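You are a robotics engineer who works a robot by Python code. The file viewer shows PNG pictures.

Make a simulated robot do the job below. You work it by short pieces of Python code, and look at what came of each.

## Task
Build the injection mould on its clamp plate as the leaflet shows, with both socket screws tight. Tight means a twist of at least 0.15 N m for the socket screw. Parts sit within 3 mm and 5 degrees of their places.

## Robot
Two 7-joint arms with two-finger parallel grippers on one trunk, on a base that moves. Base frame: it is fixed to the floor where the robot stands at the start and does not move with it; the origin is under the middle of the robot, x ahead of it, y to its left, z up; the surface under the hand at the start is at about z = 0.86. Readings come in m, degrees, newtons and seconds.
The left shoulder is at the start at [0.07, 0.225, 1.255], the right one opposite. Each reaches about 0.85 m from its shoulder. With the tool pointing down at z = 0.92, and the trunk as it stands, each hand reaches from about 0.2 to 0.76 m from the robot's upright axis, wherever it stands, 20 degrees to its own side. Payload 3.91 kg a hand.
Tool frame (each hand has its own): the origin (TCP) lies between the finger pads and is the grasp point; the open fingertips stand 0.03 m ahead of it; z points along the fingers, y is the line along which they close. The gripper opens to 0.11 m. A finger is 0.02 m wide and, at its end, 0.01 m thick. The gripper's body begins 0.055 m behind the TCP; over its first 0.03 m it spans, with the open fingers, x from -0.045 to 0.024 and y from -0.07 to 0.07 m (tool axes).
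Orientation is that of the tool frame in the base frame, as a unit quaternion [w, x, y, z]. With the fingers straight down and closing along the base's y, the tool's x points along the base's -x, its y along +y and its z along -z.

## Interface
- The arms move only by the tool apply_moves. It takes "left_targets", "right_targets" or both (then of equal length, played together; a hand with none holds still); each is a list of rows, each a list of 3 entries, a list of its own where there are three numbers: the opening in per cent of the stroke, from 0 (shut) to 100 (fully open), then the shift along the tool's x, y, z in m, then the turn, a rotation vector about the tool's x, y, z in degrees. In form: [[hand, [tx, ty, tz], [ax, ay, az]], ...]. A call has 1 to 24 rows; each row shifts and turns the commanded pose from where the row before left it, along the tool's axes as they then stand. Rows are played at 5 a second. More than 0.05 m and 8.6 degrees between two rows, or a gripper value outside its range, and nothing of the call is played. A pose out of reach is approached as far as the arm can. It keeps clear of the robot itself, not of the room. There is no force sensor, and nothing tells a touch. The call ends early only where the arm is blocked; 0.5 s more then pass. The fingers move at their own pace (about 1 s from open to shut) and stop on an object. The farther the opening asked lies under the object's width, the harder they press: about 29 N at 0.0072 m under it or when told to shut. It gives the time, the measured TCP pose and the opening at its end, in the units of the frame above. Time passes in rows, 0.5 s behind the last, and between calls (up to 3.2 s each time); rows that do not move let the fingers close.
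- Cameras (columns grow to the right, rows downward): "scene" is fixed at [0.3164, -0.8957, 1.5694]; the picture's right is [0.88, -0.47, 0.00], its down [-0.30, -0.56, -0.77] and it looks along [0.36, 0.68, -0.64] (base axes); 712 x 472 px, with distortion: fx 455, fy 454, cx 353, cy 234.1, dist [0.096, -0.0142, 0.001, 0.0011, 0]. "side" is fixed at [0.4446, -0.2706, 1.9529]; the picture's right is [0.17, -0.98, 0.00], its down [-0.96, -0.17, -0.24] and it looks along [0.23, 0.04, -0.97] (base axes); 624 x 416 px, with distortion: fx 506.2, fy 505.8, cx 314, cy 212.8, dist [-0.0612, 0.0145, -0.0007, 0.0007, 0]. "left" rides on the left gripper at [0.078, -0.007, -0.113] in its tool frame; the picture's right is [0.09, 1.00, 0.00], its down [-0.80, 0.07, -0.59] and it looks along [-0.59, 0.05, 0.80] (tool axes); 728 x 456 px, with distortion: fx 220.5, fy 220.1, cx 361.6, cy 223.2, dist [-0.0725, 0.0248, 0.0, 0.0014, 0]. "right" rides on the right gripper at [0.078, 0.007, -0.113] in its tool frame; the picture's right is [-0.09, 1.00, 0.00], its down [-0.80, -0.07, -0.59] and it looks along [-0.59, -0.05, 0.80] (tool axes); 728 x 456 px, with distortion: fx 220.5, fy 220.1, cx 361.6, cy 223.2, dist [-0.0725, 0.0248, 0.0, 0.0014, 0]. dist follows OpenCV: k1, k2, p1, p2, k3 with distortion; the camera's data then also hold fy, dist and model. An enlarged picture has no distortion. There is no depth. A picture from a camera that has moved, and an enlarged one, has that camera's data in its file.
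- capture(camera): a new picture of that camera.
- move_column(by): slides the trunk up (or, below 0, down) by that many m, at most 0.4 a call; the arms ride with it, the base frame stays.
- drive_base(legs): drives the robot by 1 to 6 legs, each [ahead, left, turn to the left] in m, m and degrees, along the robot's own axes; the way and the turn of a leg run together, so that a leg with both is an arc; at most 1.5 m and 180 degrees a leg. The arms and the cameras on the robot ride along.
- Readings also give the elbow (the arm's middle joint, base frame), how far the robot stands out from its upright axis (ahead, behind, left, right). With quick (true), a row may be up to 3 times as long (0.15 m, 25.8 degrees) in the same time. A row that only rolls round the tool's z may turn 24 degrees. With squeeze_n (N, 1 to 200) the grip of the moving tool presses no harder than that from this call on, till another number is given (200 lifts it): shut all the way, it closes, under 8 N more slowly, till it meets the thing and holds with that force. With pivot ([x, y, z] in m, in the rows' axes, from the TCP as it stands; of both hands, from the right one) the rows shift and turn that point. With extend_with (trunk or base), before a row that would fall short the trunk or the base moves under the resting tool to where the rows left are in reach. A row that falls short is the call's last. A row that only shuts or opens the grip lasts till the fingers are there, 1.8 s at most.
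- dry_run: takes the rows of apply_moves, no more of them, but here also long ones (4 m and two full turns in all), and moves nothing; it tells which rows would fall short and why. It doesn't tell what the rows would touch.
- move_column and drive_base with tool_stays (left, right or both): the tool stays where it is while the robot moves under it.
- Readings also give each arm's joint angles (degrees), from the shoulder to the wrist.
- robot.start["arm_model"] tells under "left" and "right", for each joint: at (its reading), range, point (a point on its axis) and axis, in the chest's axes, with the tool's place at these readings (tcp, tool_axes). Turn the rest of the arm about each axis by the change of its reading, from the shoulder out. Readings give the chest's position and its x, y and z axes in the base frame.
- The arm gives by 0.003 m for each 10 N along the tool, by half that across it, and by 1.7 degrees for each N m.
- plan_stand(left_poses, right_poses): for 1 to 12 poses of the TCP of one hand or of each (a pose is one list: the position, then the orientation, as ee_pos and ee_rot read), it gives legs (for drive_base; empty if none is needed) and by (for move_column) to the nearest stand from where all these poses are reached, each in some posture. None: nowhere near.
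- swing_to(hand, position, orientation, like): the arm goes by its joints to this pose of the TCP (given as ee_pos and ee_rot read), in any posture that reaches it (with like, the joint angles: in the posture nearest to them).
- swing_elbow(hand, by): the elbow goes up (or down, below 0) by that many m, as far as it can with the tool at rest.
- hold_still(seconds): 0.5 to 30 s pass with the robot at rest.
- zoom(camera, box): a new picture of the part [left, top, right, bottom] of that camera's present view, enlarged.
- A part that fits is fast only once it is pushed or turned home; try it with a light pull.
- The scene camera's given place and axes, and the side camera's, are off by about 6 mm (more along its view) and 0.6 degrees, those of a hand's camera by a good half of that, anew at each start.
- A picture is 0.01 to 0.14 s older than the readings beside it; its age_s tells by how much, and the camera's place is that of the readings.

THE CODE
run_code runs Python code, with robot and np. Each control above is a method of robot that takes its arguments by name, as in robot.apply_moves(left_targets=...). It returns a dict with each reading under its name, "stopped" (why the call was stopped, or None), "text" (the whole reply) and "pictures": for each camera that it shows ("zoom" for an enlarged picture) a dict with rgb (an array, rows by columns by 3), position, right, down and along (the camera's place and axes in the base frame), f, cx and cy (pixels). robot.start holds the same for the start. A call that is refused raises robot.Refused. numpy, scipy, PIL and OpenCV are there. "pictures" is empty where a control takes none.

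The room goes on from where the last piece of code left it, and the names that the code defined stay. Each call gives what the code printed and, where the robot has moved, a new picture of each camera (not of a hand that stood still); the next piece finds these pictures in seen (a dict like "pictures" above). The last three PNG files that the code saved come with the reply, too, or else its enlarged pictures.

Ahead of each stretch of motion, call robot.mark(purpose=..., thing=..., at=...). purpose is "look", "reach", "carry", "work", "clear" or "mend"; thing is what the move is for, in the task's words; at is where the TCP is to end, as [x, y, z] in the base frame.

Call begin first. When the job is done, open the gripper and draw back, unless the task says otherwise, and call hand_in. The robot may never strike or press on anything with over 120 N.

Request:
begin()

```text
The code runs in /workdir/runs/start0.
time: 0.0
left_ee_pos: [0.4836, 0.0771, 1.1807]
left_ee_rot: [0.0, 0.0, 1.0, 0.001]
left_grip_width: 0.1098
left_joint angles: [131.7, 19.4, -111.5, 91.6, -83.7, 38.6, 156.7]
left_elbow: [0.2919, 0.3068, 1.4435]
right_ee_pos: [0.4496, -0.3501, 1.2053]
right_ee_rot: [-0.001, 0.0, 1.0, 0.001]
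right_grip_width: 0.1099
right_joint angles: [-15.8, 139.7, 23.6, 100.9, -78.2, 46.0, 123.8]
right_elbow: [0.1506, -0.4124, 1.4795]
trunk travel left (down, up): [-0.75, 0.19]
robot x, y, heading: [-0.0037, -0.0011, -0.0]
stands out: [0.534, 0.265, 0.379, 0.494]
chest position: [0.0051, -0.0013, 1.2543]
chest axes: [[1.0, 0.0, -0.0039], [0.0, 1.0, 0.0011], [0.0039, -0.0011, 1.0]]
at 0 s; pictures: scene, right, left, side
```

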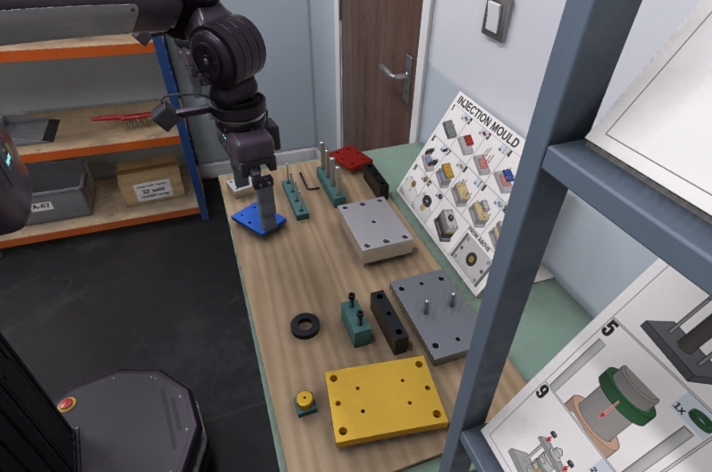

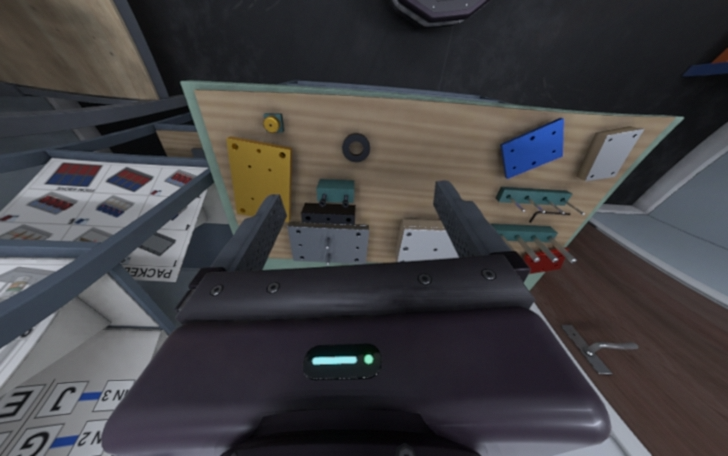

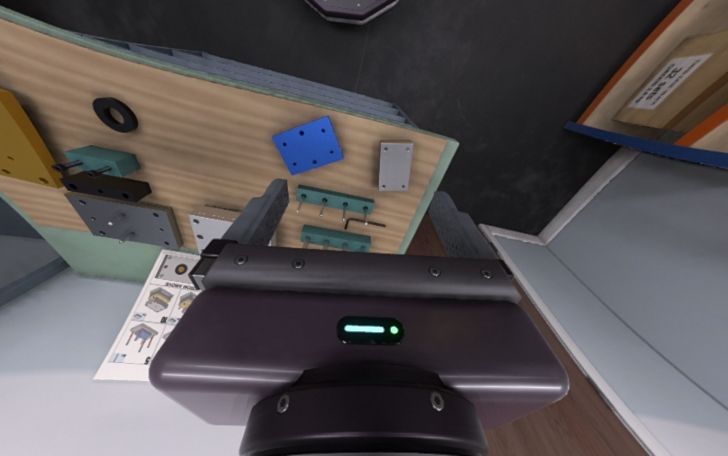

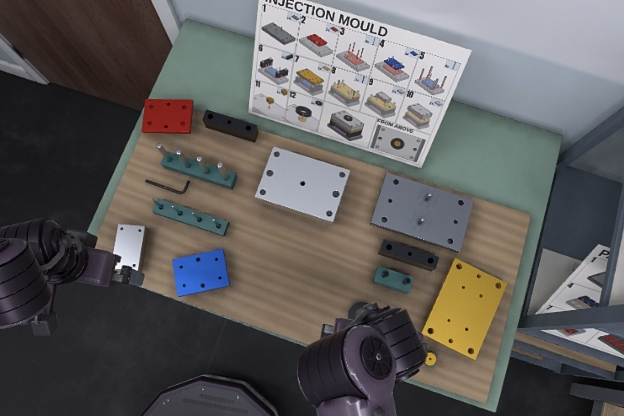

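```python
from PIL import Image
import cv2, json
def save(p,name):
    Image.fromarray(np.asarray(p['rgb']).astype(np.uint8)).save(name)
print(robot.start.keys())
print(robot.start['arm_model'])
for k,p in robot.start['pictures'].items():
    print(k,{a:b for a,b in p.items() if a!='rgb'})
r=robot.zoom(camera='side',box=[245,0,475,170]); save(r['pictures']['zoom'],'z1.png')
print({a:b for a,b in r['pictures']['zoom'].items() if a!='rgb'}, r['pictures']['zoom']['rgb'].shape)
r=robot.zoom(camera='scene',box=[390,85,550,300]); save(r['pictures']['zoom'],'z2.png')
print(r['text'])
```

```text
dict_keys(['stopped', 'text', 'time', 'left_ee_pos', 'left_ee_rot', 'left_grip_width', 'left_joint angles', 'left_elbow', 'right_ee_pos', 'right_ee_rot', 'right_grip_width', 'right_joint angles', 'right_elbow', 'trunk travel left (down, up)', 'robot x, y, heading', 'stands out', 'chest position', 'chest axes', 'pictures', 'arm_model'])
{'left': {'at': [131.73, 19.45, -111.46, 91.58, -83.72, 38.56, 156.75], 'range': [[-66.0, 170.0], [-23.0, 147.0], [-147.0, 147.0], [2.0, 144.0], [-84.0, 84.0], [-115.0, 115.0], [-172.0, 172.0]], 'point': [[0.0651, 0.1563, 0.0003], [0.0651, 0.2263, 0.0002], [0.1283, 0.2564, 0.0569], [0.285, 0.3089, 0.1879], [0.4292, 0.0624, 0.1773], [0.4725, 0.0808, 0.1189], [0.4729, 0.0807, 0.0639]], 'axis': [[0.0, -1.0, 0.0011], [-0.6685, 0.0008, 0.7438], [-0.7013, -0.3336, -0.63], [0.5315, 0.3442, -0.774], [-0.7141, -0.3094, -0.628], [-0.3947, 0.9188, -0.0038], [-0.0069, 0.0012, 1.0]], 'slides': [False, False, False, False, False, False, False], 'tcp': [0.4738, 0.0806, -0.0711], 'tool_axes': [[-1.0, 0.0001, -0.0069], [0.0001, 1.0, -0.0012], [0.0069, -0.0012, -1.0]]}, 'right': {'at': [-15.82, 139.67, 23.61, 100.93, -78.2, 45.97, 123.8], 'range': [[-66.0, 170.0], [-23.0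, 147.0], [-147.0, 147.0], [2.0, 144.0], [-84.0, 84.0], [-115.0, 115.0], [-172.0, 172.0]], 'point': [[0.0651, -0.1537, 0.0006], [0.0651, -0.2237, 0.0007], [0.0836, -0.2818, 0.0668], [0.1457, -0.4115, 0.2212], [0.4087, -0.3026, 0.1968], [0.4391, -0.3475, 0.1449], [0.4394, -0.3475, 0.0899]], 'axis': [[0.0, -1.0, 0.0011], [-0.9632, 0.0003, 0.2688], [0.2049, -0.6464, 0.735], [-0.2263, 0.6993, 0.6781], [0.3818, -0.5767, 0.7222], [0.8309, 0.5565, 0.0052], [0.0069, -0.0011, -1.0]], 'slides': [False, False, False, False, False, False, False], 'tcp': [0.4404, -0.3477, -0.0451], 'tool_axes': [[-1.0, -0.0002, -0.0069], [-0.0002, 1.0, -0.0011], [0.0069, -0.0011, -1.0]]}}
scene {'position': array([ 0.3164, -0.8957,  1.5694]), 'right': array([ 0.8817, -0.4719,  0.    ]), 'down': array([-0.3016, -0.5636, -0.769 ]), 'along': array([ 0.3629,  0.678 , -0.6392]), 'f': 455.0, 'cx': 353.0, 'cy': 234.1, 'fy': 454.0, 'dist': array([ 0.096 , -0.0142,  0.001 ,  0.0011,  0.    ]), 'model': 'radial', 'age_s': 0.053}
right {'position': array([ 0.3719, -0.3429,  1.3185]), 'right': array([8.85e-02, 9.96e-01, 6.00e-04]), 'down': array([ 0.8016, -0.0716,  0.5937]), 'along': array([ 0.5913, -0.052 , -0.8047]), 'f': 220.5, 'cx': 361.6, 'cy': 223.2, 'fy': 220.1, 'dist': array([-0.0725,  0.0248,  0.    ,  0.0014,  0.    ]), 'model': 'radial', 'age_s': 0.051}
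left {'position': array([0.4044, 0.0709, 1.2937]), 'right': array([-0.0881,  0.9961,  0.0025]), 'down': array([0.8023, 0.0695, 0.5929]), 'along': array([ 0.5904,  0.0541, -0.8053]), 'f': 220.5, 'cx': 361.6, 'cy': 223.2, 'fy': 220.1, 'dist': array([-0.0725,  0.0248,  0.    ,  0.0014,  0.    ]), 'model': 'radial', 'age_s': 0.046}
side {'position': array([ 0.4446, -0.2706,  1.9529]), 'right': array([ 0.1728, -0.985 ,  0.    ]), 'down': array([-0.957 , -0.1679, -0.2366]), 'along': array([ 0.2331,  0.0409, -0.9716]), 'f': 506.2, 'cx': 314.0, 'cy': 212.8, 'fy': 505.8, 'dist': array([-0.0612,  0.0145, -0.0007,  0.0007,  0.    ]), 'model': 'radial', 'age_s': 0.026}
{'position': array([ 0.4446, -0.2706,  1.9529]), 'right': array([ 0.1728, -0.985 ,  0.    ]), 'down': array([-0.957 , -0.1679, -0.2366]), 'along': array([ 0.2331,  0.0409, -0.9716]), 'f': 1208.4, 'cx': 200.3, 'cy': 516.0, 'age_s': 0.026} (414, 624, 3)
2.22 times; it has an f, cx and cy of its own
at 0 s; pictures: z1.png, z2.png
```

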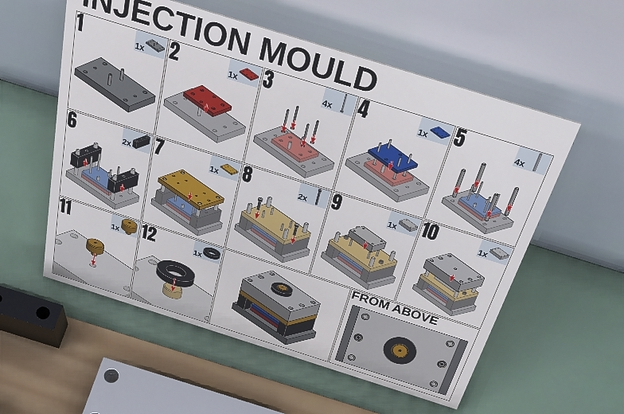

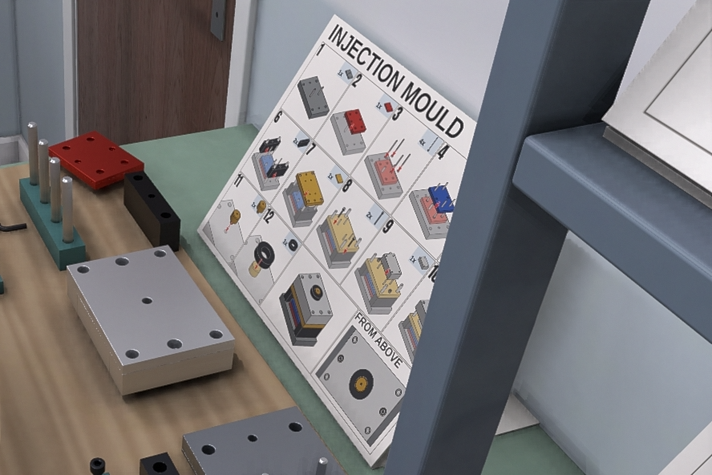

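```python
def Z(cam,box,name=None):
    r=robot.zoom(camera=cam,box=list(box)); p=r['pictures']['zoom']
    if name: save(p,name)
    return p
Z('side',[255,0,359,69],'z1.png');Z('side',[355,20,459,89],'z2.png');Z('side',[250,45,354,114],'z3.png')
```

```text
at 0 s; pictures: z1.png, z2.png, z3.png
```

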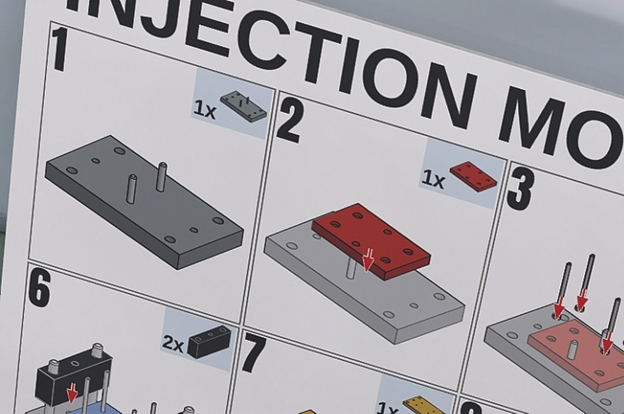

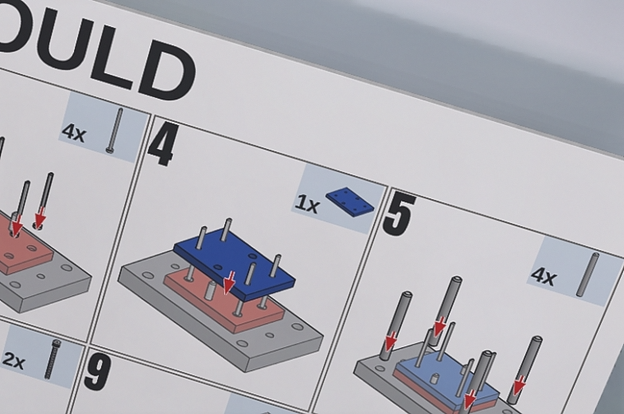

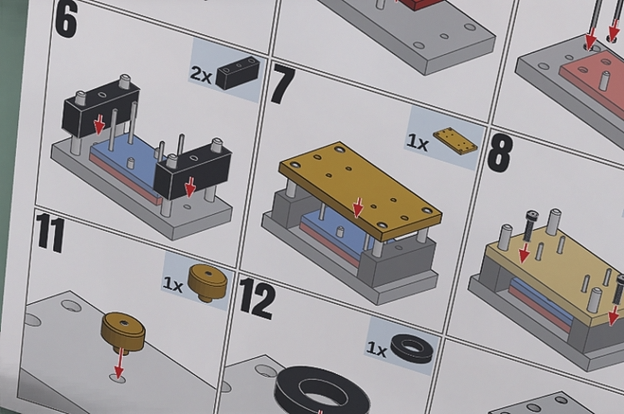

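```python
Z('side',[340,65,444,134],'z1.png');Z('side',[325,100,429,169],'z2.png');Z('side',[245,75,349,144],'z3.png')
```

```text
at 0 s; pictures: z1.png, z2.png, z3.png
```

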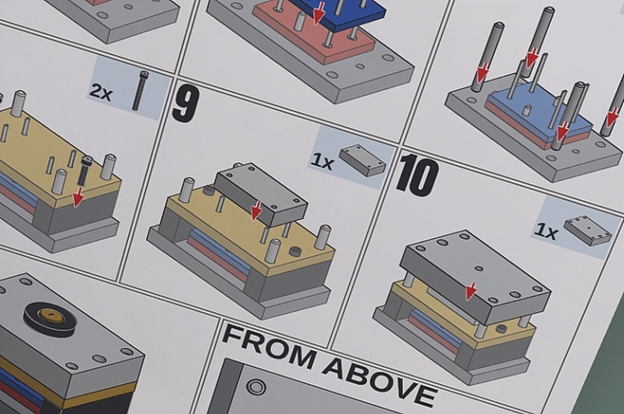

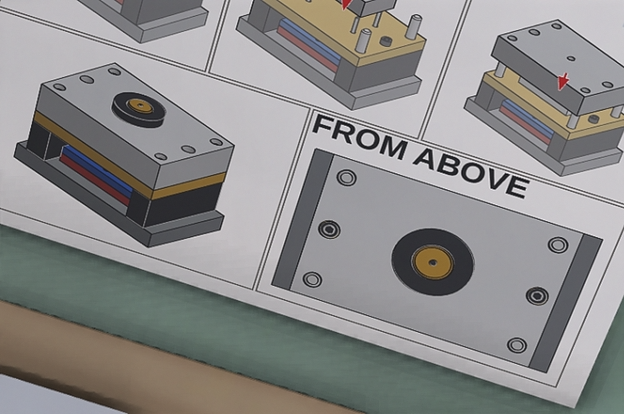

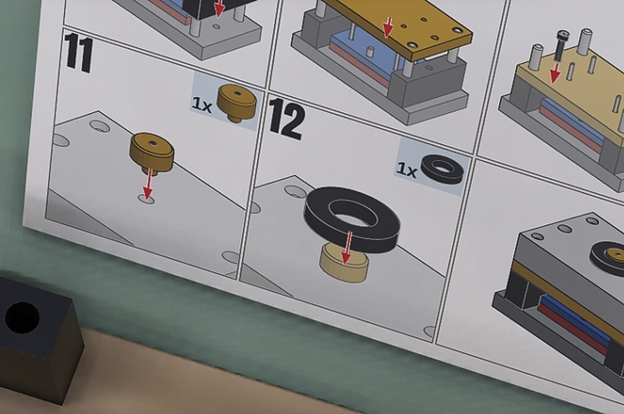

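```python
Z('side',[135,90,265,190],'z1.png');Z('side',[135,160,265,250],'z2.png');Z('side',[100,210,240,305],'z3.png')
```

```text
at 0 s; pictures: z1.png, z2.png, z3.png
```

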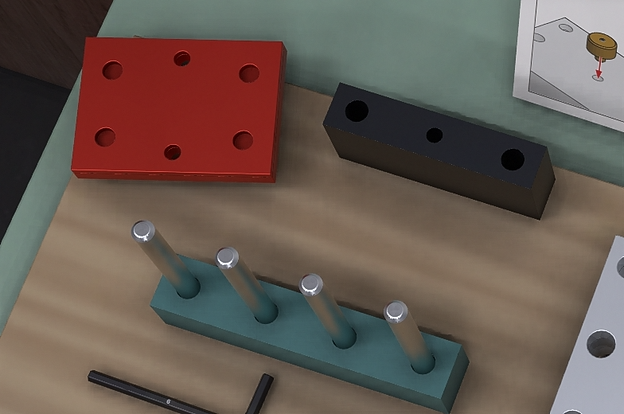

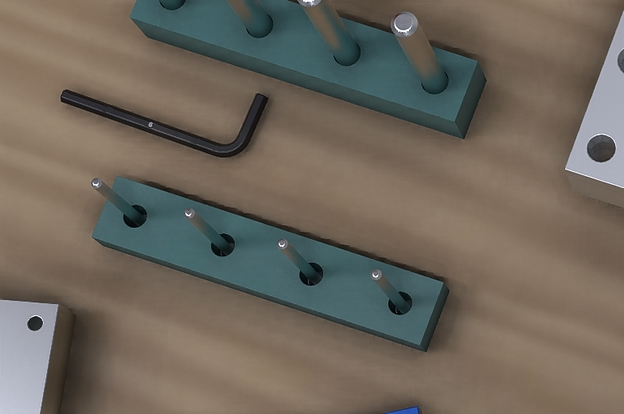

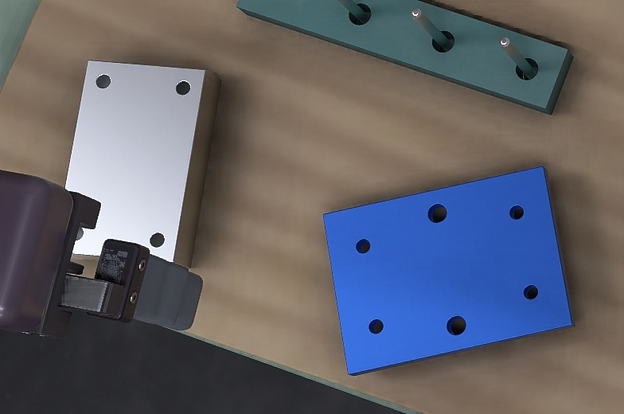

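```python
Z('side',[360,165,490,255],'z1.png');Z('side',[360,230,520,370],'z2.png');Z('side',[240,140,370,230],'z3.png')
```

```text
at 0 s; pictures: z1.png, z2.png, z3.png
```

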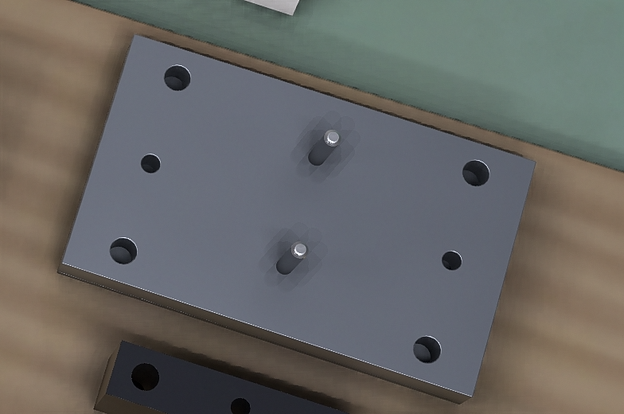

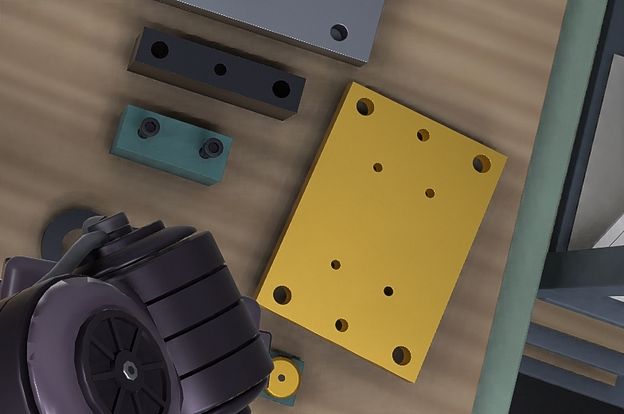

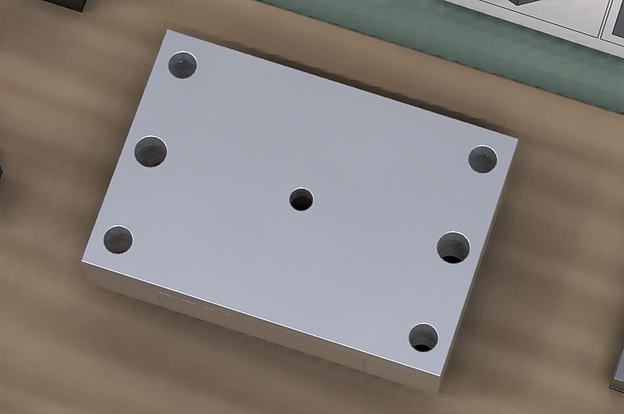

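```python
Z('scene',[270,130,400,225],'z1.png');Z('scene',[330,260,490,370],'z2.png');Z('scene',[280,300,460,455],'z3.png')
```

```text
at 0 s; pictures: z1.png, z2.png, z3.png
```

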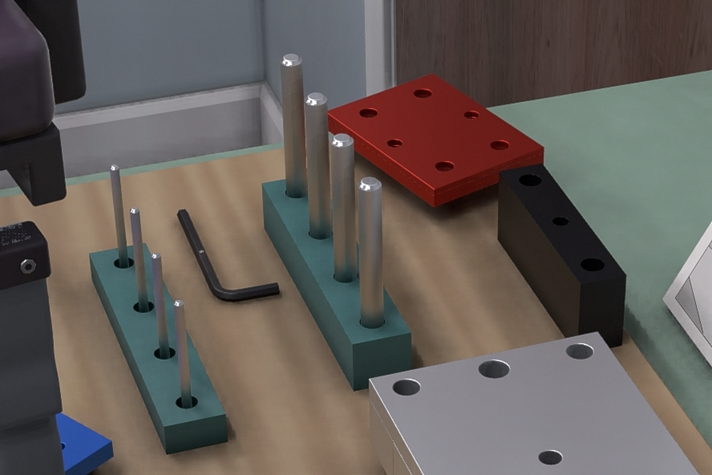

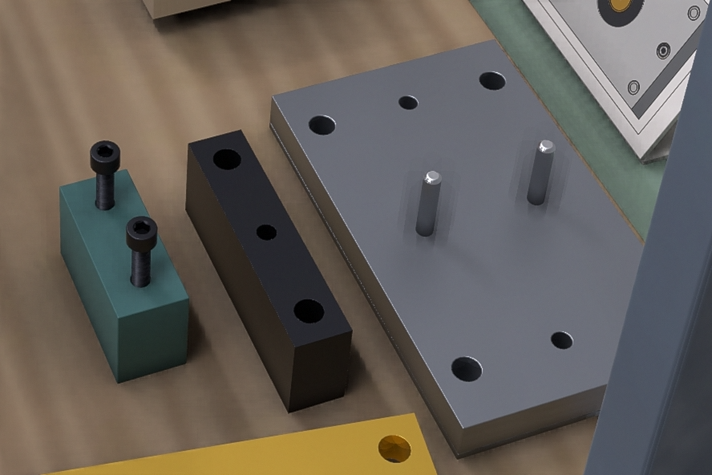

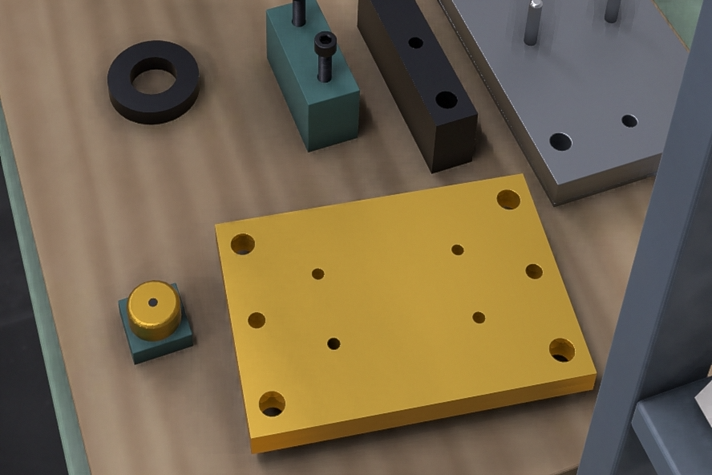

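```python
lib = r'''
import numpy as np, cv2, json, pickle
from PIL import Image, ImageDraw
from scipy.spatial.transform import Rotation as Rot
from scipy.optimize import least_squares
np.set_printoptions(precision=4,suppress=True,linewidth=160)
def save(p,name):
    a=p['rgb'] if isinstance(p,dict) else p
    Image.fromarray(np.asarray(a).astype(np.uint8)).save(name)
def Z(cam,box,name=None):
    r=robot.zoom(camera=cam,box=[float(b) for b in box]); p=r['pictures']['zoom']; p['cam']=cam
    if name: save(p,name)
    return p
def camR(p):
    M=np.array([p['right'],p['down'],p['along']],float).T
    u,s,vt=np.linalg.svd(M); return u@vt
def Kof(p):
    return np.array([[p['f'],0,p['cx']],[0,p.get('fy',p['f']),p['cy']],[0,0,1.]])
def nrm(p,uv):
    uv=np.asarray(uv,float).reshape(-1,2)
    if 'dist' in p:
        return cv2.undistortPointsIter(uv.reshape(-1,1,2),Kof(p),np.array(p['dist'],float),None,None,(3,100,1e-10)).reshape(-1,2)
    return (uv-[p['cx'],p['cy']])/[p['f'],p.get('fy',p['f'])]
def pix(p,n):
    n=np.asarray(n,float).reshape(-1,2)
    if 'dist' in p:
        k1,k2,p1,p2,k3=p['dist']; x,y=n.T; r2=x*x+y*y; s=1+k1*r2+k2*r2**2+k3*r2**3
        n=np.c_[x*s+2*p1*x*y+p2*(r2+2*x*x), y*s+p1*(r2+2*y*y)+2*p2*x*y]
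    return n*[p['f'],p.get('fy',p['f'])]+[p['cx'],p['cy']]
def ray(p,uv):
    n=nrm(p,uv); d=np.c_[n,np.ones(len(n))]@camR(p).T
    return d/np.linalg.norm(d,axis=1)[:,None]
def proj(p,X):
    X=np.asarray(X,float).reshape(-1,3); c=(X-p['position'])@camR(p)
    return pix(p,c[:,:2]/c[:,2:])
def onz(p,uv,z):
    d=ray(p,uv); o=np.array(p['position']); t=(z-o[2])/d[:,2]
    return o+d*t[:,None]
def tri(obs):
    A=np.zeros((3,3));b=np.zeros(3);L=[]
    for p,uv in obs:
        d=ray(p,uv)[0];M=np.eye(3)-np.outer(d,d);A+=M;b+=M@p['position'];L.append((M,np.array(p['position'])))
    X=np.linalg.solve(A,b)
    return X,np.array([np.linalg.norm(M@(X-o)) for M,o in L])
def q2R(q): return Rot.from_quat([q[1],q[2],q[3],q[0]]).as_matrix()
def R2q(R):
    q=Rot.from_matrix(R).as_quat(); return [float(q[3]),float(q[0]),float(q[1]),float(q[2])]
'''
open('lib.py','w').write(lib); exec(lib)
S={}
S['sA']=Z('side',[135,90,265,190]);S['sB']=Z('side',[135,160,265,250]);S['sC']=Z('side',[100,210,240,305])
S['sD']=Z('side',[360,165,490,255]);S['sE']=Z('side',[360,230,520,370]);S['sF']=Z('side',[240,140,370,230])
S['cA']=Z('scene',[270,130,400,225]);S['cB']=Z('scene',[330,260,490,370]);S['cC']=Z('scene',[280,300,460,455])
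T=lambda a,u,b,v:tri([(S[a],u),(S[b],v)])
for n,a in dict(clampNL=('sD',(123,250),'cB',(321,125)),clampFL=('sD',(177,77),'cB',(492,80)),clampNR=('sD',(427,349),'cB',(466,369)),
  scrL=('sD',(150,163),'cB',(408,102)),scrR=('sD',(452,260),'cB',(562,340)),pinN=('sD',(299,249),'cB',(432,177)),pinF=('sD',(332,137),'cB',(546,146)),
  y1=('sE',(365,106),'cC',(508,199)),y2=('sE',(481,163),'cC',(561,350)),y3=('sE',(282,295),'cC',(242,244)),y4=('sE',(401,355),'cC',(272,403)),
  yc1=('sE',(353,82),'cC',(523,174)),yc2=('sE',(507,156),'cC',(596,375)),yc3=('sE',(256,301),'cC',(215,225)),yc4=('sE',(415,382),'cC',(251,437)),
  r1=('sA',(112,70),'cA',(423,93)),r2=('sA',(249,73),'cA',(499,145)),r3=('sA',(105,137),'cA',(368,113)),r4=('sA',(243,140),'cA',(444,166)),
  pil1=('sA',(143,230),'cA',(291,59)),pil4=('sA',(396,310),'cA',(370,183)),ej1=('sB',(96,182),'cA',(114,167)),ej4=('sB',(376,274),'cA',(179,303)),
  sp1=('sA',(356,110),'cA',(530,180)),sp2=('sA',(512,159),'cA',(592,265)),top=('sF',(301,199),'cA',(550,457)),
  scr1=('sE',(148,127),'cB',(105,150)),scr2=('sE',(211,148),'cB',(142,226)),bush=('sE',(281,378),'cC',(153,302)),
  spb1=('sE',(159,49),'cB',(227,159)),spb2=('sE',(281,89),'cB',(309,311))).items():
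    X,e=T(*a);print(n,X,e)
```

```text
clampNL [ 0.7085 -0.3765  0.8916] [0.0023 0.0023]
clampFL [ 0.7975 -0.39    0.8912] [0.0024 0.0024]
clampNR [ 0.6857 -0.5224  0.8927] [0.0024 0.0024]
scrL [ 0.753  -0.3832  0.8915] [0.0022 0.0022]
scrR [ 0.7302 -0.5293  0.8926] [0.0024 0.0024]
pinN [ 0.7141 -0.4519  0.9265] [0.0023 0.0023]
pinF [ 0.7694 -0.4603  0.926 ] [0.0025 0.0025]
y1 [ 0.6334 -0.5447  0.9016] [0.0024 0.0024]
y2 [ 0.6069 -0.6301  0.9017] [0.0026 0.0026]
y3 [ 0.4922 -0.5019  0.9028] [0.0018 0.0018]
y4 [ 0.4663 -0.5872  0.9037] [0.0018 0.0018]
yc1 [ 0.6498 -0.5347  0.9008] [0.0019 0.0019]
yc2 [ 0.6151 -0.6483  0.9001] [0.0028 0.0028]
yc3 [ 0.4849 -0.4846  0.9026] [0.002 0.002]
yc4 [ 0.4499 -0.598   0.9051] [0.002 0.002]
r1 [0.8809 0.1857 0.8904] [0.0012 0.0012]
r2 [0.8916 0.11   0.891 ] [0.0017 0.0017]
r3 [0.8409 0.1795 0.8907] [0.0013 0.0013]
r4 [0.8518 0.1037 0.8914] [0.0016 0.0016]
pil1 [0.7625 0.1109 0.9788] [0.0013 0.0013]
pil4 [ 0.7426 -0.0233  0.9796] [0.0015 0.0015]
ej1 [0.6555 0.1066 0.9445] [0.001 0.001]
ej4 [ 0.6355 -0.0278  0.9453] [0.001 0.001]
sp1 [0.8722 0.0407 0.9101] [0.0018 0.0018]
sp2 [ 0.8585 -0.0489  0.9106] [0.0019 0.0019]
top [ 0.7497 -0.1915  0.9219] [0.0018 0.0018]
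scr1 [ 0.5861 -0.3885  0.948 ] [0.0011 0.0011]
scr2 [ 0.5795 -0.4328  0.9483] [0.001 0.001]
bush [ 0.4374 -0.5087  0.8997] [0.0013 0.0013]
spb1 [ 0.6466 -0.392   0.9149] [0.002 0.002]
spb2 [ 0.6328 -0.4811  0.916 ] [0.002 0.002]
at 0 s; pictures: 025_zoom.png, 026_zoom.png, 027_zoom.png
```

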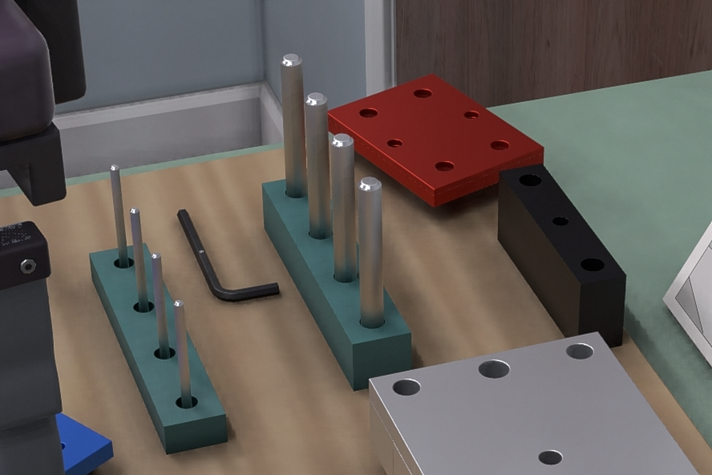

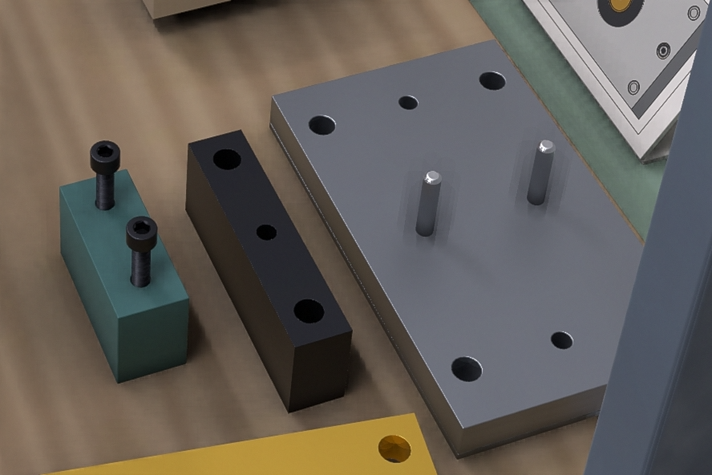

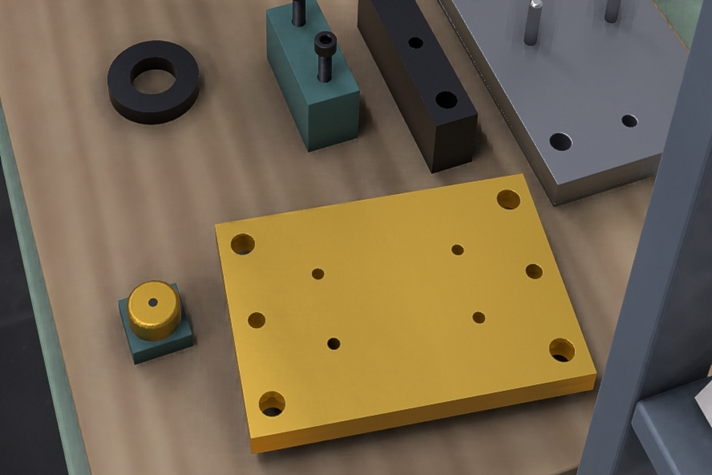

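```python
S['rA']=Z('right',[215,105,395,235],'z1.png');S['rB']=Z('right',[280,170,460,280],'z2.png');S['lA']=Z('left',[260,105,430,255],'z3.png')
```

```text
at 0 s; pictures: z1.png, z2.png, z3.png
```

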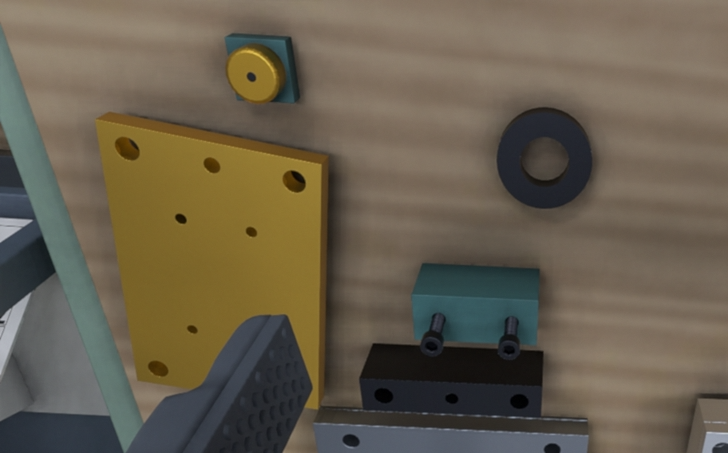

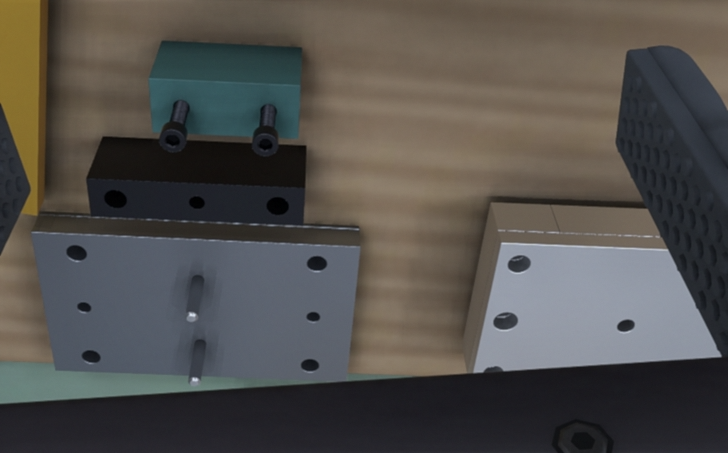

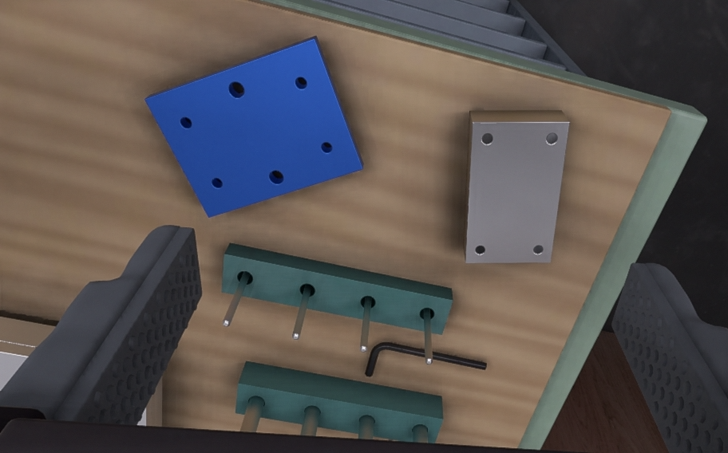

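```python
S['cD']=Z('scene',[320,185,440,275],'z1.png');S['cE']=Z('scene',[215,165,335,250],'z2.png');S['cF']=Z('scene',[320,380,460,470],'z3.png')
```

```text
at 0 s; pictures: z1.png, z2.png, z3.png
```

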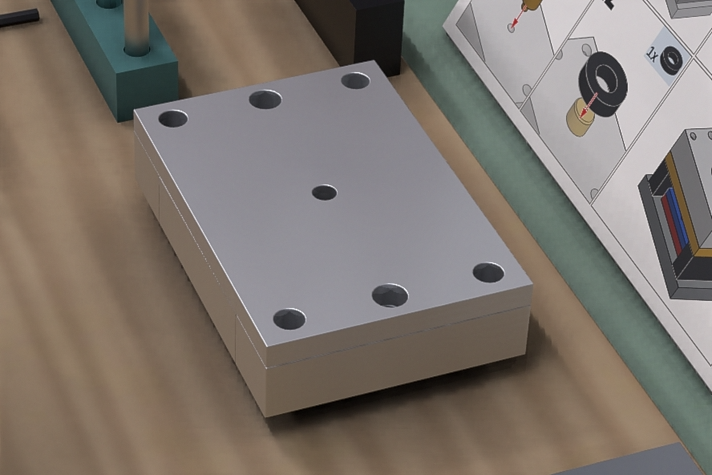

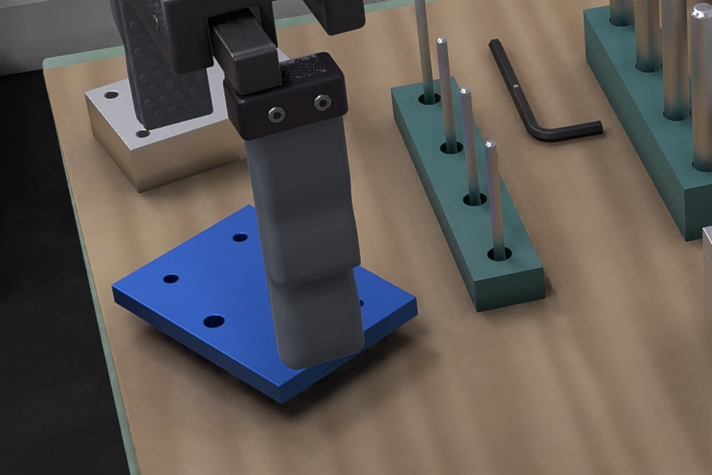

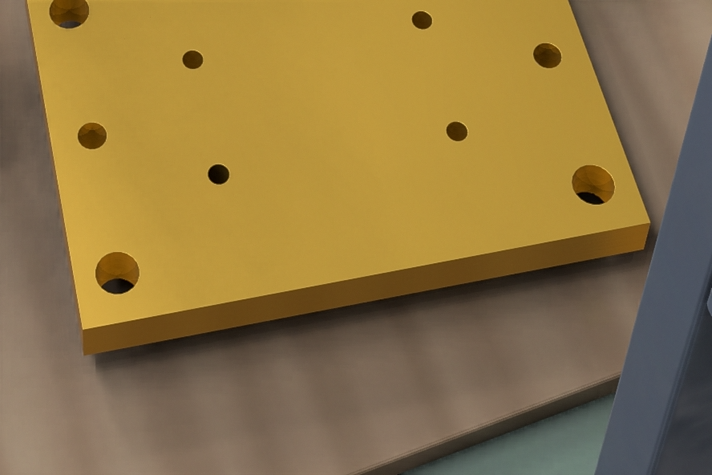

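```python
lib2 = r'''
from scipy.ndimage import map_coordinates, gaussian_filter
SIZE={'side':(624,416),'scene':(712,472),'left':(728,456),'right':(728,456)}
def full(cam):
    p=robot.capture(camera=cam)['pictures'][cam]; p['cam']=cam; return p
def ZX(cam,X,mag=6,name=None,base=None):
    # zoom round the 3D point X (as the nominal camera sees it)
    b=base or full(cam); u,v=proj(b,X).mean(0); W,H=SIZE[cam]; w,h=W/mag,H/mag
    l=min(max(u-w/2,0),W-w); t=min(max(v-h/2,0),H-h)
    return Z(cam,[l,t,l+w,t+h],name)
def fimg(p):
    if 'f32' not in p:
        a=np.asarray(p['rgb']).astype(np.float32)
        p['f32']=np.stack([gaussian_filter(np.sqrt(a[...,i]+8)*16,0.8) for i in range(3)],-1)
    return p['f32']
def samp(p,uv):
    a=fimg(p); sh=uv.shape[:-1]; uv=uv.reshape(-1,2)
    return np.stack([map_coordinates(a[...,i],[uv[:,1],uv[:,0]],order=1,mode='nearest') for i in range(3)],-1).reshape(*sh,3)
def edges(p,uv,nv,win,sign=0):
    s=np.arange(-win,win+.01,0.25); P=uv[:,None,:]+s[None,:,None]*nv[:,None,:]
    I=samp(p,P); d=(I[:,4:]-I[:,:-4]); g=np.linalg.norm(d,axis=-1)
    if sign: g=g*(np.sign(d.sum(-1))==sign)
    s2=s[2:-2]; g2=g*(1-0.35*(s2/win)**2); k=g2.argmax(1); out=[];w=[]
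    for i,kk in enumerate(k):
        a=max(kk-4,0);b=min(kk+5,len(s2)); ww=np.clip(g[i,a:b]-0.6*g[i,kk],0,None)
        out.append((ww*s2[a:b]).sum()/max(ww.sum(),1e-9)); w.append(g[i,kk])
    return uv+np.array(out)[:,None]*nv,np.array(w)
def circ(X,r,n=48,a=None,R=None):
    a=np.arange(n)*2*np.pi/n if a is None else a
    d=r*np.c_[np.cos(a),np.sin(a),0*a]
    return np.asarray(X)+(d if R is None else d@R.T)
def fitcirc(p,X,r,search=12,win=3,fixr=False,arc=None,sign=0):
    # rim of a level circle near X; gives the centre on the plane z=X[2], radius, rms px, share of inliers
    X=np.array(X,float); a=np.arange(64)*2*np.pi/64 if arc is None else np.radians(np.linspace(arc[0],arc[1],48))
    def pn(X,r):
        uv=proj(p,circ(X,r,a=a)); t=proj(p,circ(X,r,a=a+.01))-uv; nv=np.c_[t[:,1],-t[:,0]]; nv/=np.linalg.norm(nv,axis=1)[:,None]
        nv*=np.sign(((uv-proj(p,X))*nv).sum(1))[:,None]
        return uv,nv
    if search:
        uv,nv=pn(X,r); o=np.arange(-search,search+.1,1.); O=np.stack(np.meshgrid(o,o),-1).reshape(-1,2)
        P=uv[None]+O[:,None]; d=samp(p,P+1.5*nv)-samp(p,P-1.5*nv); g=np.linalg.norm(d,axis=-1)
        if sign: g=g*(np.sign(d.sum(-1))==sign)
        sc=np.sqrt(g).mean(1); X=onz(p,proj(p,X)+O[sc.argmax()],X[2])[0]
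    for it in range(3):
        uv,nv=pn(X,r); e,w=edges(p,uv,nv,win if it==0 else min(win,2.5),sign); w=np.sqrt(np.clip(w/np.median(w+1e-6),0,1))
        def res(q):
            uv,nv=pn(np.r_[q[:2]/1e3,X[2]],r if fixr else q[2]/1e3); return ((e-uv)*nv).sum(1)*w
        q=least_squares(res,np.r_[X[:2],r]*1e3,loss='cauchy',f_scale=0.4).x
        X=np.r_[q[:2]/1e3,X[2]]; r=r if fixr else q[2]/1e3
    rr=res(q)
    return X,r,float(np.median(np.abs(rr))),float((np.abs(rr)<0.7).mean())
def ortho(ps,c,size,z,res=0.00025,yaw=0):
    # view from above on the plane z; up in the picture is +x (turned by yaw), left is +y
    W,H=int(size[1]/res),int(size[0]/res); uu,vv=np.meshgrid(np.arange(W),np.arange(H))
    lx=(H/2-vv)*res; ly=(W/2-uu)*res; cs,sn=np.cos(np.radians(yaw)),np.sin(np.radians(yaw))
    X=np.stack([c[0]+cs*lx-sn*ly,c[1]+sn*lx+cs*ly,0*lx+z],-1).reshape(-1,3); out=np.zeros((H,W,3),np.uint8)
    for p in ps:
        uv=proj(p,X).reshape(H,W,2).astype(np.float32); h,w=p['rgb'].shape[:2]
        m=(uv[...,0]>=0)&(uv[...,0]<w-1)&(uv[...,1]>=0)&(uv[...,1]<h-1)
        o=cv2.remap(np.asarray(p['rgb']).astype(np.uint8),uv[...,0],uv[...,1],cv2.INTER_LINEAR); out[m]=o[m]
    return out
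def draw(p,curves,name=None,scale=1,gain=1,col=(0,255,0)):
    im=(255*(np.asarray(p['rgb'])/255.)**(1/gain)).astype(np.uint8)
    if scale!=1: im=cv2.resize(im,None,fx=scale,fy=scale,interpolation=cv2.INTER_CUBIC)
    for C in curves:
        for u,v in (proj(p,C)+.5)*scale-.5:
            if 0<=u<im.shape[1]-1 and 0<=v<im.shape[0]-1: im[int(round(v)),int(round(u))]=col
    if name: save(im,name)
    return im
def Rz(d):
    return Rot.from_euler('z',d,degrees=True).as_matrix()
'''
open('lib2.py','w').write(lib2); exec(lib2)
B={c:full(c) for c in SIZE}
# mosaic of the side camera on the table plane
tiles=[]
for l in range(80,540,140):
    for t in range(80,416,85):
        t=min(t,416-104); tiles.append(Z('side',[l,t,l+156,t+104]))
o=ortho(tiles,(0.68,-0.2),(0.66,1.16),0.872,res=0.0008,yaw=0); save(o,'z1.png'); print(o.shape)
```

```text
Traceback (most recent call last):
  File "code10", line 80, in <module>
    t=min(t,416-104); tiles.append(Z('side',[l,t,l+156,t+104]))
                                   ~^^^^^^^^^^^^^^^^^^^^^^^^^^
Refused: 656.0 is not a number from 0 to 624
at 0 s; pictures: 047_zoom.png, 048_zoom.png, 049_zoom.png
```

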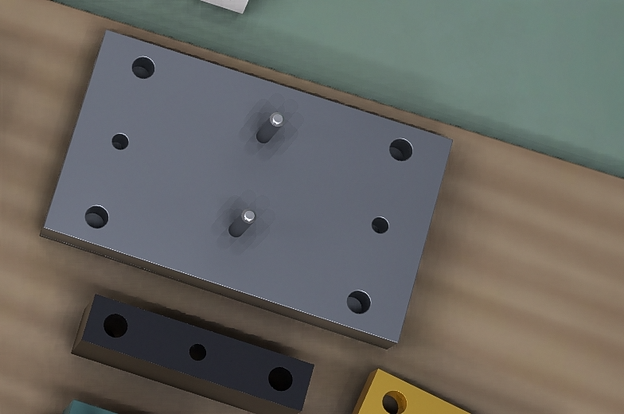

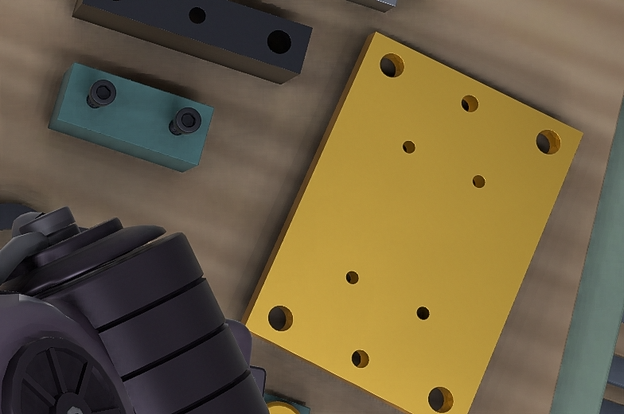

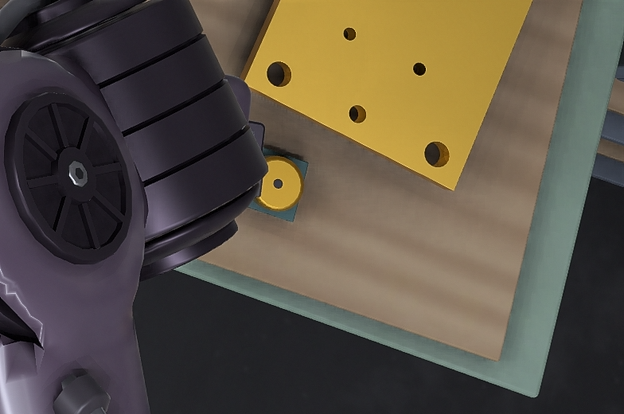

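```python
tiles=[]
for l in [80,210,340,468]:
    for t in [80,160,240,312]:
        tiles.append(Z('side',[l,t,l+156,t+104]))
o=ortho(tiles,(0.68,-0.2),(0.70,1.20),0.872,res=0.0008,yaw=0)
o=np.ascontiguousarray(o)
H,W=o.shape[:2]
for x in np.arange(0.4,1.01,0.1):
    v=int(H/2-(x-0.68)/0.0008); cv2.line(o,(0,v),(12,v),(255,255,0),1); cv2.putText(o,'%.1f'%x,(14,v+4),0,0.45,(255,255,0),1)
for y in np.arange(-0.7,0.41,0.1):
    u=int(W/2-(y+0.2)/0.0008); cv2.line(o,(u,H-12),(u,H),(255,255,0),1); cv2.putText(o,'%.1f'%y,(u-12,H-16),0,0.45,(255,255,0),1)
save(o,'z1.png'); print(o.shape)
```

```text
(874, 1499, 3)
at 0 s; pictures: z1.png
```

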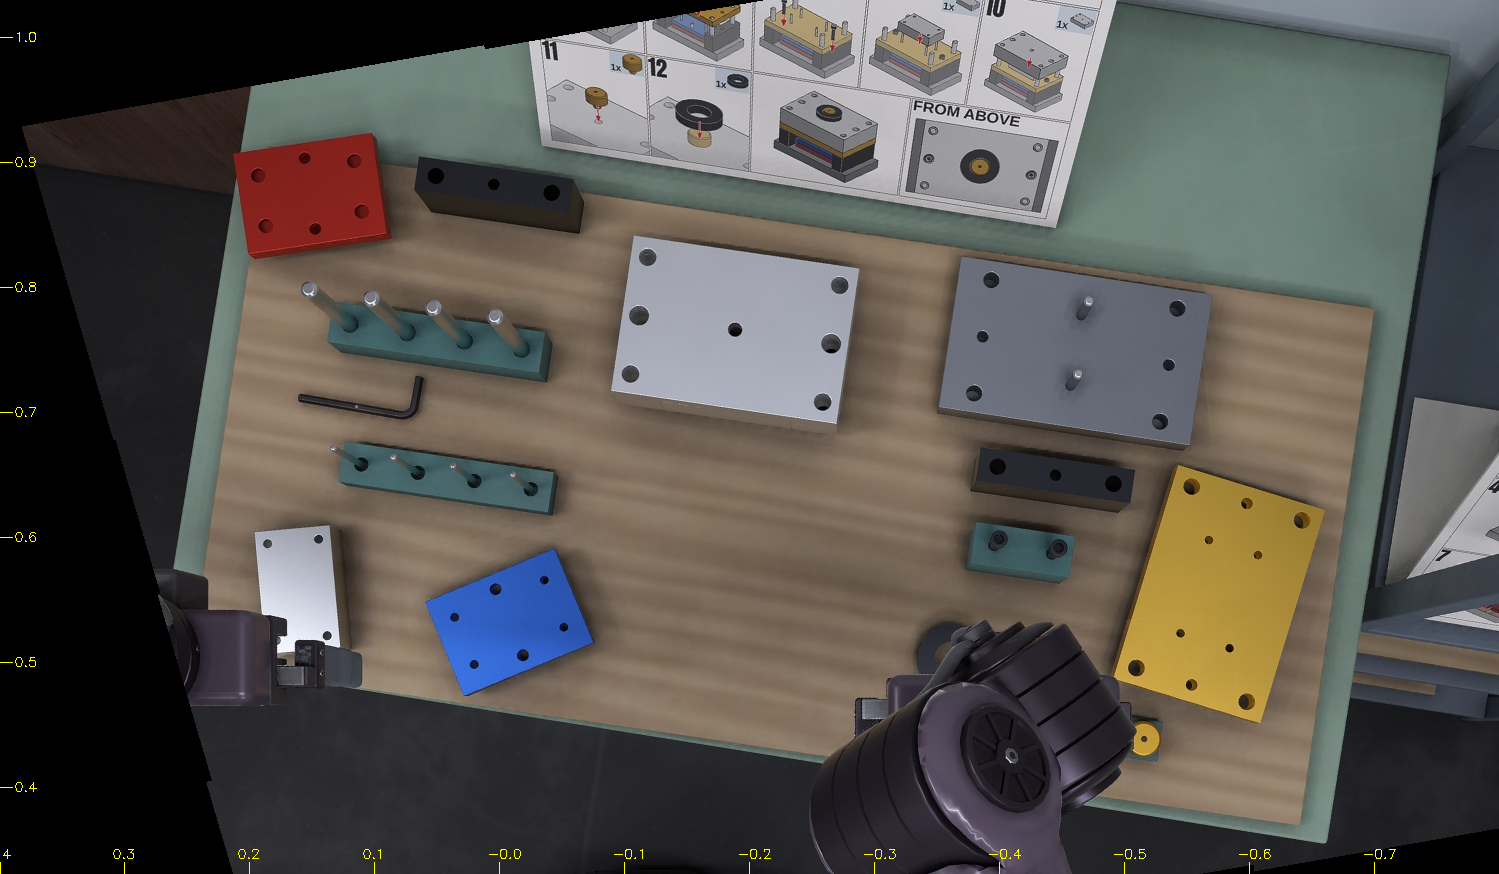

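```python
def o2w(u,v,z):  # mosaic pixel -> world on plane z
    X=np.array([0.68+(874/2-v)*0.0008,-0.2+(1499/2-u)*0.0008,0.872]); c=B['side']['position']
    return c+(X-c)*(z-c[2])/(X[2]-c[2])
holes0=dict(
 clamp=(0.892,[(991,280,7),(1177,308,7),(973,393,7),(1160,421,7),(982,336,5),(1168,365,5)]),
 top=(0.922,[(647,257,7),(839,285,7),(630,373,7),(822,402,7),(638,315,8),(830,343,8),(735,329,5.5)]),
 yellow=(0.902,[(1191,486,7),(1301,520,7),(1136,667,7),(1246,701,7),(1246,503,5),(1191,684,5),(1209,540,3.6),(1258,555,3.6),(1180,633,3.6),(1229,648,3.6)]),
 red=(0.891,[(258,175,5.5),(354,161,5.5),(265,226,5.5),(361,211,5.5),(304,158,5),(315,229,5)]),
 blue=(0.891,[(454,617,3.6),(544,580,3.6),(474,664,3.6),(563,627,3.6),(495,589,5),(522,655,5)]),
 core=(0.898,[(267,543,3.6),(318,539,3.6),(327,635,3.6)]),
 spA=(0.911,[(435,176,7),(551,192,7),(493,184,5)]),
 spB=(0.915,[(997,466,7),(1113,483,7),(1055,475,5)]),
 ejr=(0.888,[(361,464,5.5),(417,472,5.5),(474,481,5.5),(530,489,5.5)]),
)
H0={}
for n,(z,hs) in holes0.items():
    Xs=np.array([o2w(u,v,z) for u,v,r in hs]); H0[n]=[]
    for X,h in zip(Xs,hs):
        p=ZX('side',X,6,base=B['side']); Xf,r,e,f=fitcirc(p,X,h[2]/1e3,search=6)
        H0[n].append((Xf,r)); print(n,Xf*1e3,'d=%.2f'%(2e3*r),'%.2f %.2f'%(e,f))
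    P=np.array([h[0] for h in H0[n]])
    print('  dists',[round(1e3*np.linalg.norm(P[0]-q),1) for q in P[1:]], round(1e3*np.linalg.norm(P[-1]-P[-2]),1))
save(B['side'],'z1.png')
```

```text
clamp [ 799.1018 -390.9114  892.    ] d=12.44 0.07 1.00
clamp [ 776.8385 -536.8573  892.    ] d=12.50 0.11 1.00
clamp [ 710.3168 -377.3597  892.    ] d=12.50 0.12 1.00
clamp [ 688.0362 -523.3811  892.    ] d=12.53 0.10 1.00
clamp [ 754.6575 -384.1582  892.    ] d=8.96 0.06 1.00
clamp [ 732.328  -530.2114  892.    ] d=8.93 0.09 1.00
  dists [np.float64(147.6), np.float64(89.8), np.float64(172.9), np.float64(45.0), np.float64(154.5)] 147.8
top [ 806.5138 -125.3539  922.    ] d=13.16 0.07 1.00
top [ 785.1442 -271.7692  922.    ] d=13.13 0.07 1.00
top [ 717.4908 -112.1101  922.    ] d=13.22 0.10 1.00
top [ 696.1417 -258.7309  922.    ] d=13.15 0.11 1.00
top [ 762.0436 -118.6698  922.    ] d=14.92 0.07 1.00
top [ 740.7278 -265.24    922.    ] d=14.87 0.16 1.00
top [ 751.4548 -191.9726  922.    ] d=10.65 0.06 1.00
  dists [np.float64(148.0), np.float64(90.0), np.float64(173.1), np.float64(45.0), np.float64(154.6), np.float64(86.4)] 74.0
yellow [ 635.2946 -545.57    902.    ] d=12.80 0.14 1.00
yellow [ 608.9051 -631.4174  902.    ] d=12.85 0.19 1.00
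yellow [ 494.0439 -502.6169  902.    ] d=12.94 0.07 1.00
yellow [ 467.8719 -588.4657  902.    ] d=12.94 0.08 1.00
yellow [ 622.1297 -588.5882  902.    ] d=8.90 0.18 1.00
yellow [ 480.9359 -545.6536  902.    ] d=8.96 0.05 1.00
yellow [ 593.6717 -559.0483  902.    ] d=6.53 0.11 1.00
yellow [ 581.9709 -597.1562  902.    ] d=6.54 0.13 1.00
yellow [ 521.1196 -536.9275  902.    ] d=6.53 0.08 1.00
yellow [ 509.5208 -575.0342  902.    ] d=6.51 0.06 1.00
  dists [np.float64(89.8), np.float64(147.6), np.float64(172.8), np.float64(45.0), np.float64(154.4), np.float64(43.8), np.float64(74.2), np.float64(114.5), np.float64(129.2)] 39.8
red [881.7453 185.15   891.    ] d=11.06 0.08 1.00
red [893.0942 109.7024 891.    ] d=11.03 0.11 1.00
red [842.0644 179.177  891.    ] d=11.15 0.09 1.00
red [853.343  103.6544 891.    ] d=11.10 0.09 1.00
red [895.3579 148.6393 891.    ] d=8.93 0.10 1.00
red [839.8541 140.2635 891.    ] d=9.02 0.14 1.00
  dists [np.float64(76.3), np.float64(40.1), np.float64(86.3), np.float64(39.0), np.float64(61.4)] 56.1
blue [534.5726  30.8497 891.    ] d=6.93 0.09 1.00
blue [563.715  -39.6092 891.    ] d=6.84 0.10 1.00
blue [497.5076  15.3704 891.    ] d=6.95 0.07 1.00
blue [526.7173 -54.966  891.    ] d=6.83 0.10 1.00
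blue [556.5137  -1.3182 891.    ] d=9.25 0.11 1.00
blue [504.7    -22.7534 891.    ] d=9.30 0.15 1.00
  dists [np.float64(76.2), np.float64(40.2), np.float64(86.2), np.float64(38.9), np.float64(61.4)] 56.1
core [591.3659 174.8398 898.    ] d=7.03 0.10 1.00
core [594.9425 135.0163 898.    ] d=6.90 0.07 1.00
core [519.5117 128.3315 898.    ] d=7.06 0.07 1.00
  dists [np.float64(40.0), np.float64(85.6)] 75.7
spA [873.1366  39.5613 911.    ] d=12.56 0.10 1.00
spA [860.0133 -49.6914 911.    ] d=12.59 0.07 1.00
spA [866.6861  -4.9785 911.    ] d=8.77 0.05 1.00
  dists [np.float64(90.2), np.float64(45.0)] 45.2
spB [ 648.0678 -393.1557  915.    ] d=12.61 0.07 1.00
spB [ 635.0264 -482.0612  915.    ] d=12.59 0.09 1.00
spB [ 641.5525 -437.5964  915.    ] d=8.85 0.06 1.00
  dists [np.float64(89.9), np.float64(44.9)] 44.9
ejr [655.2747 105.2735 888.    ] d=11.19 0.08 1.00
ejr [648.679   60.5975 888.    ] d=11.20 0.08 1.00
ejr [642.1862  16.0682 888.    ] d=11.22 0.07 1.00
ejr [635.6266 -28.4711 888.    ] d=11.23 0.08 1.00
  dists [np.float64(45.2), np.float64(90.2), np.float64(135.2)] 45.0
at 0 s; pictures: z1.png
```

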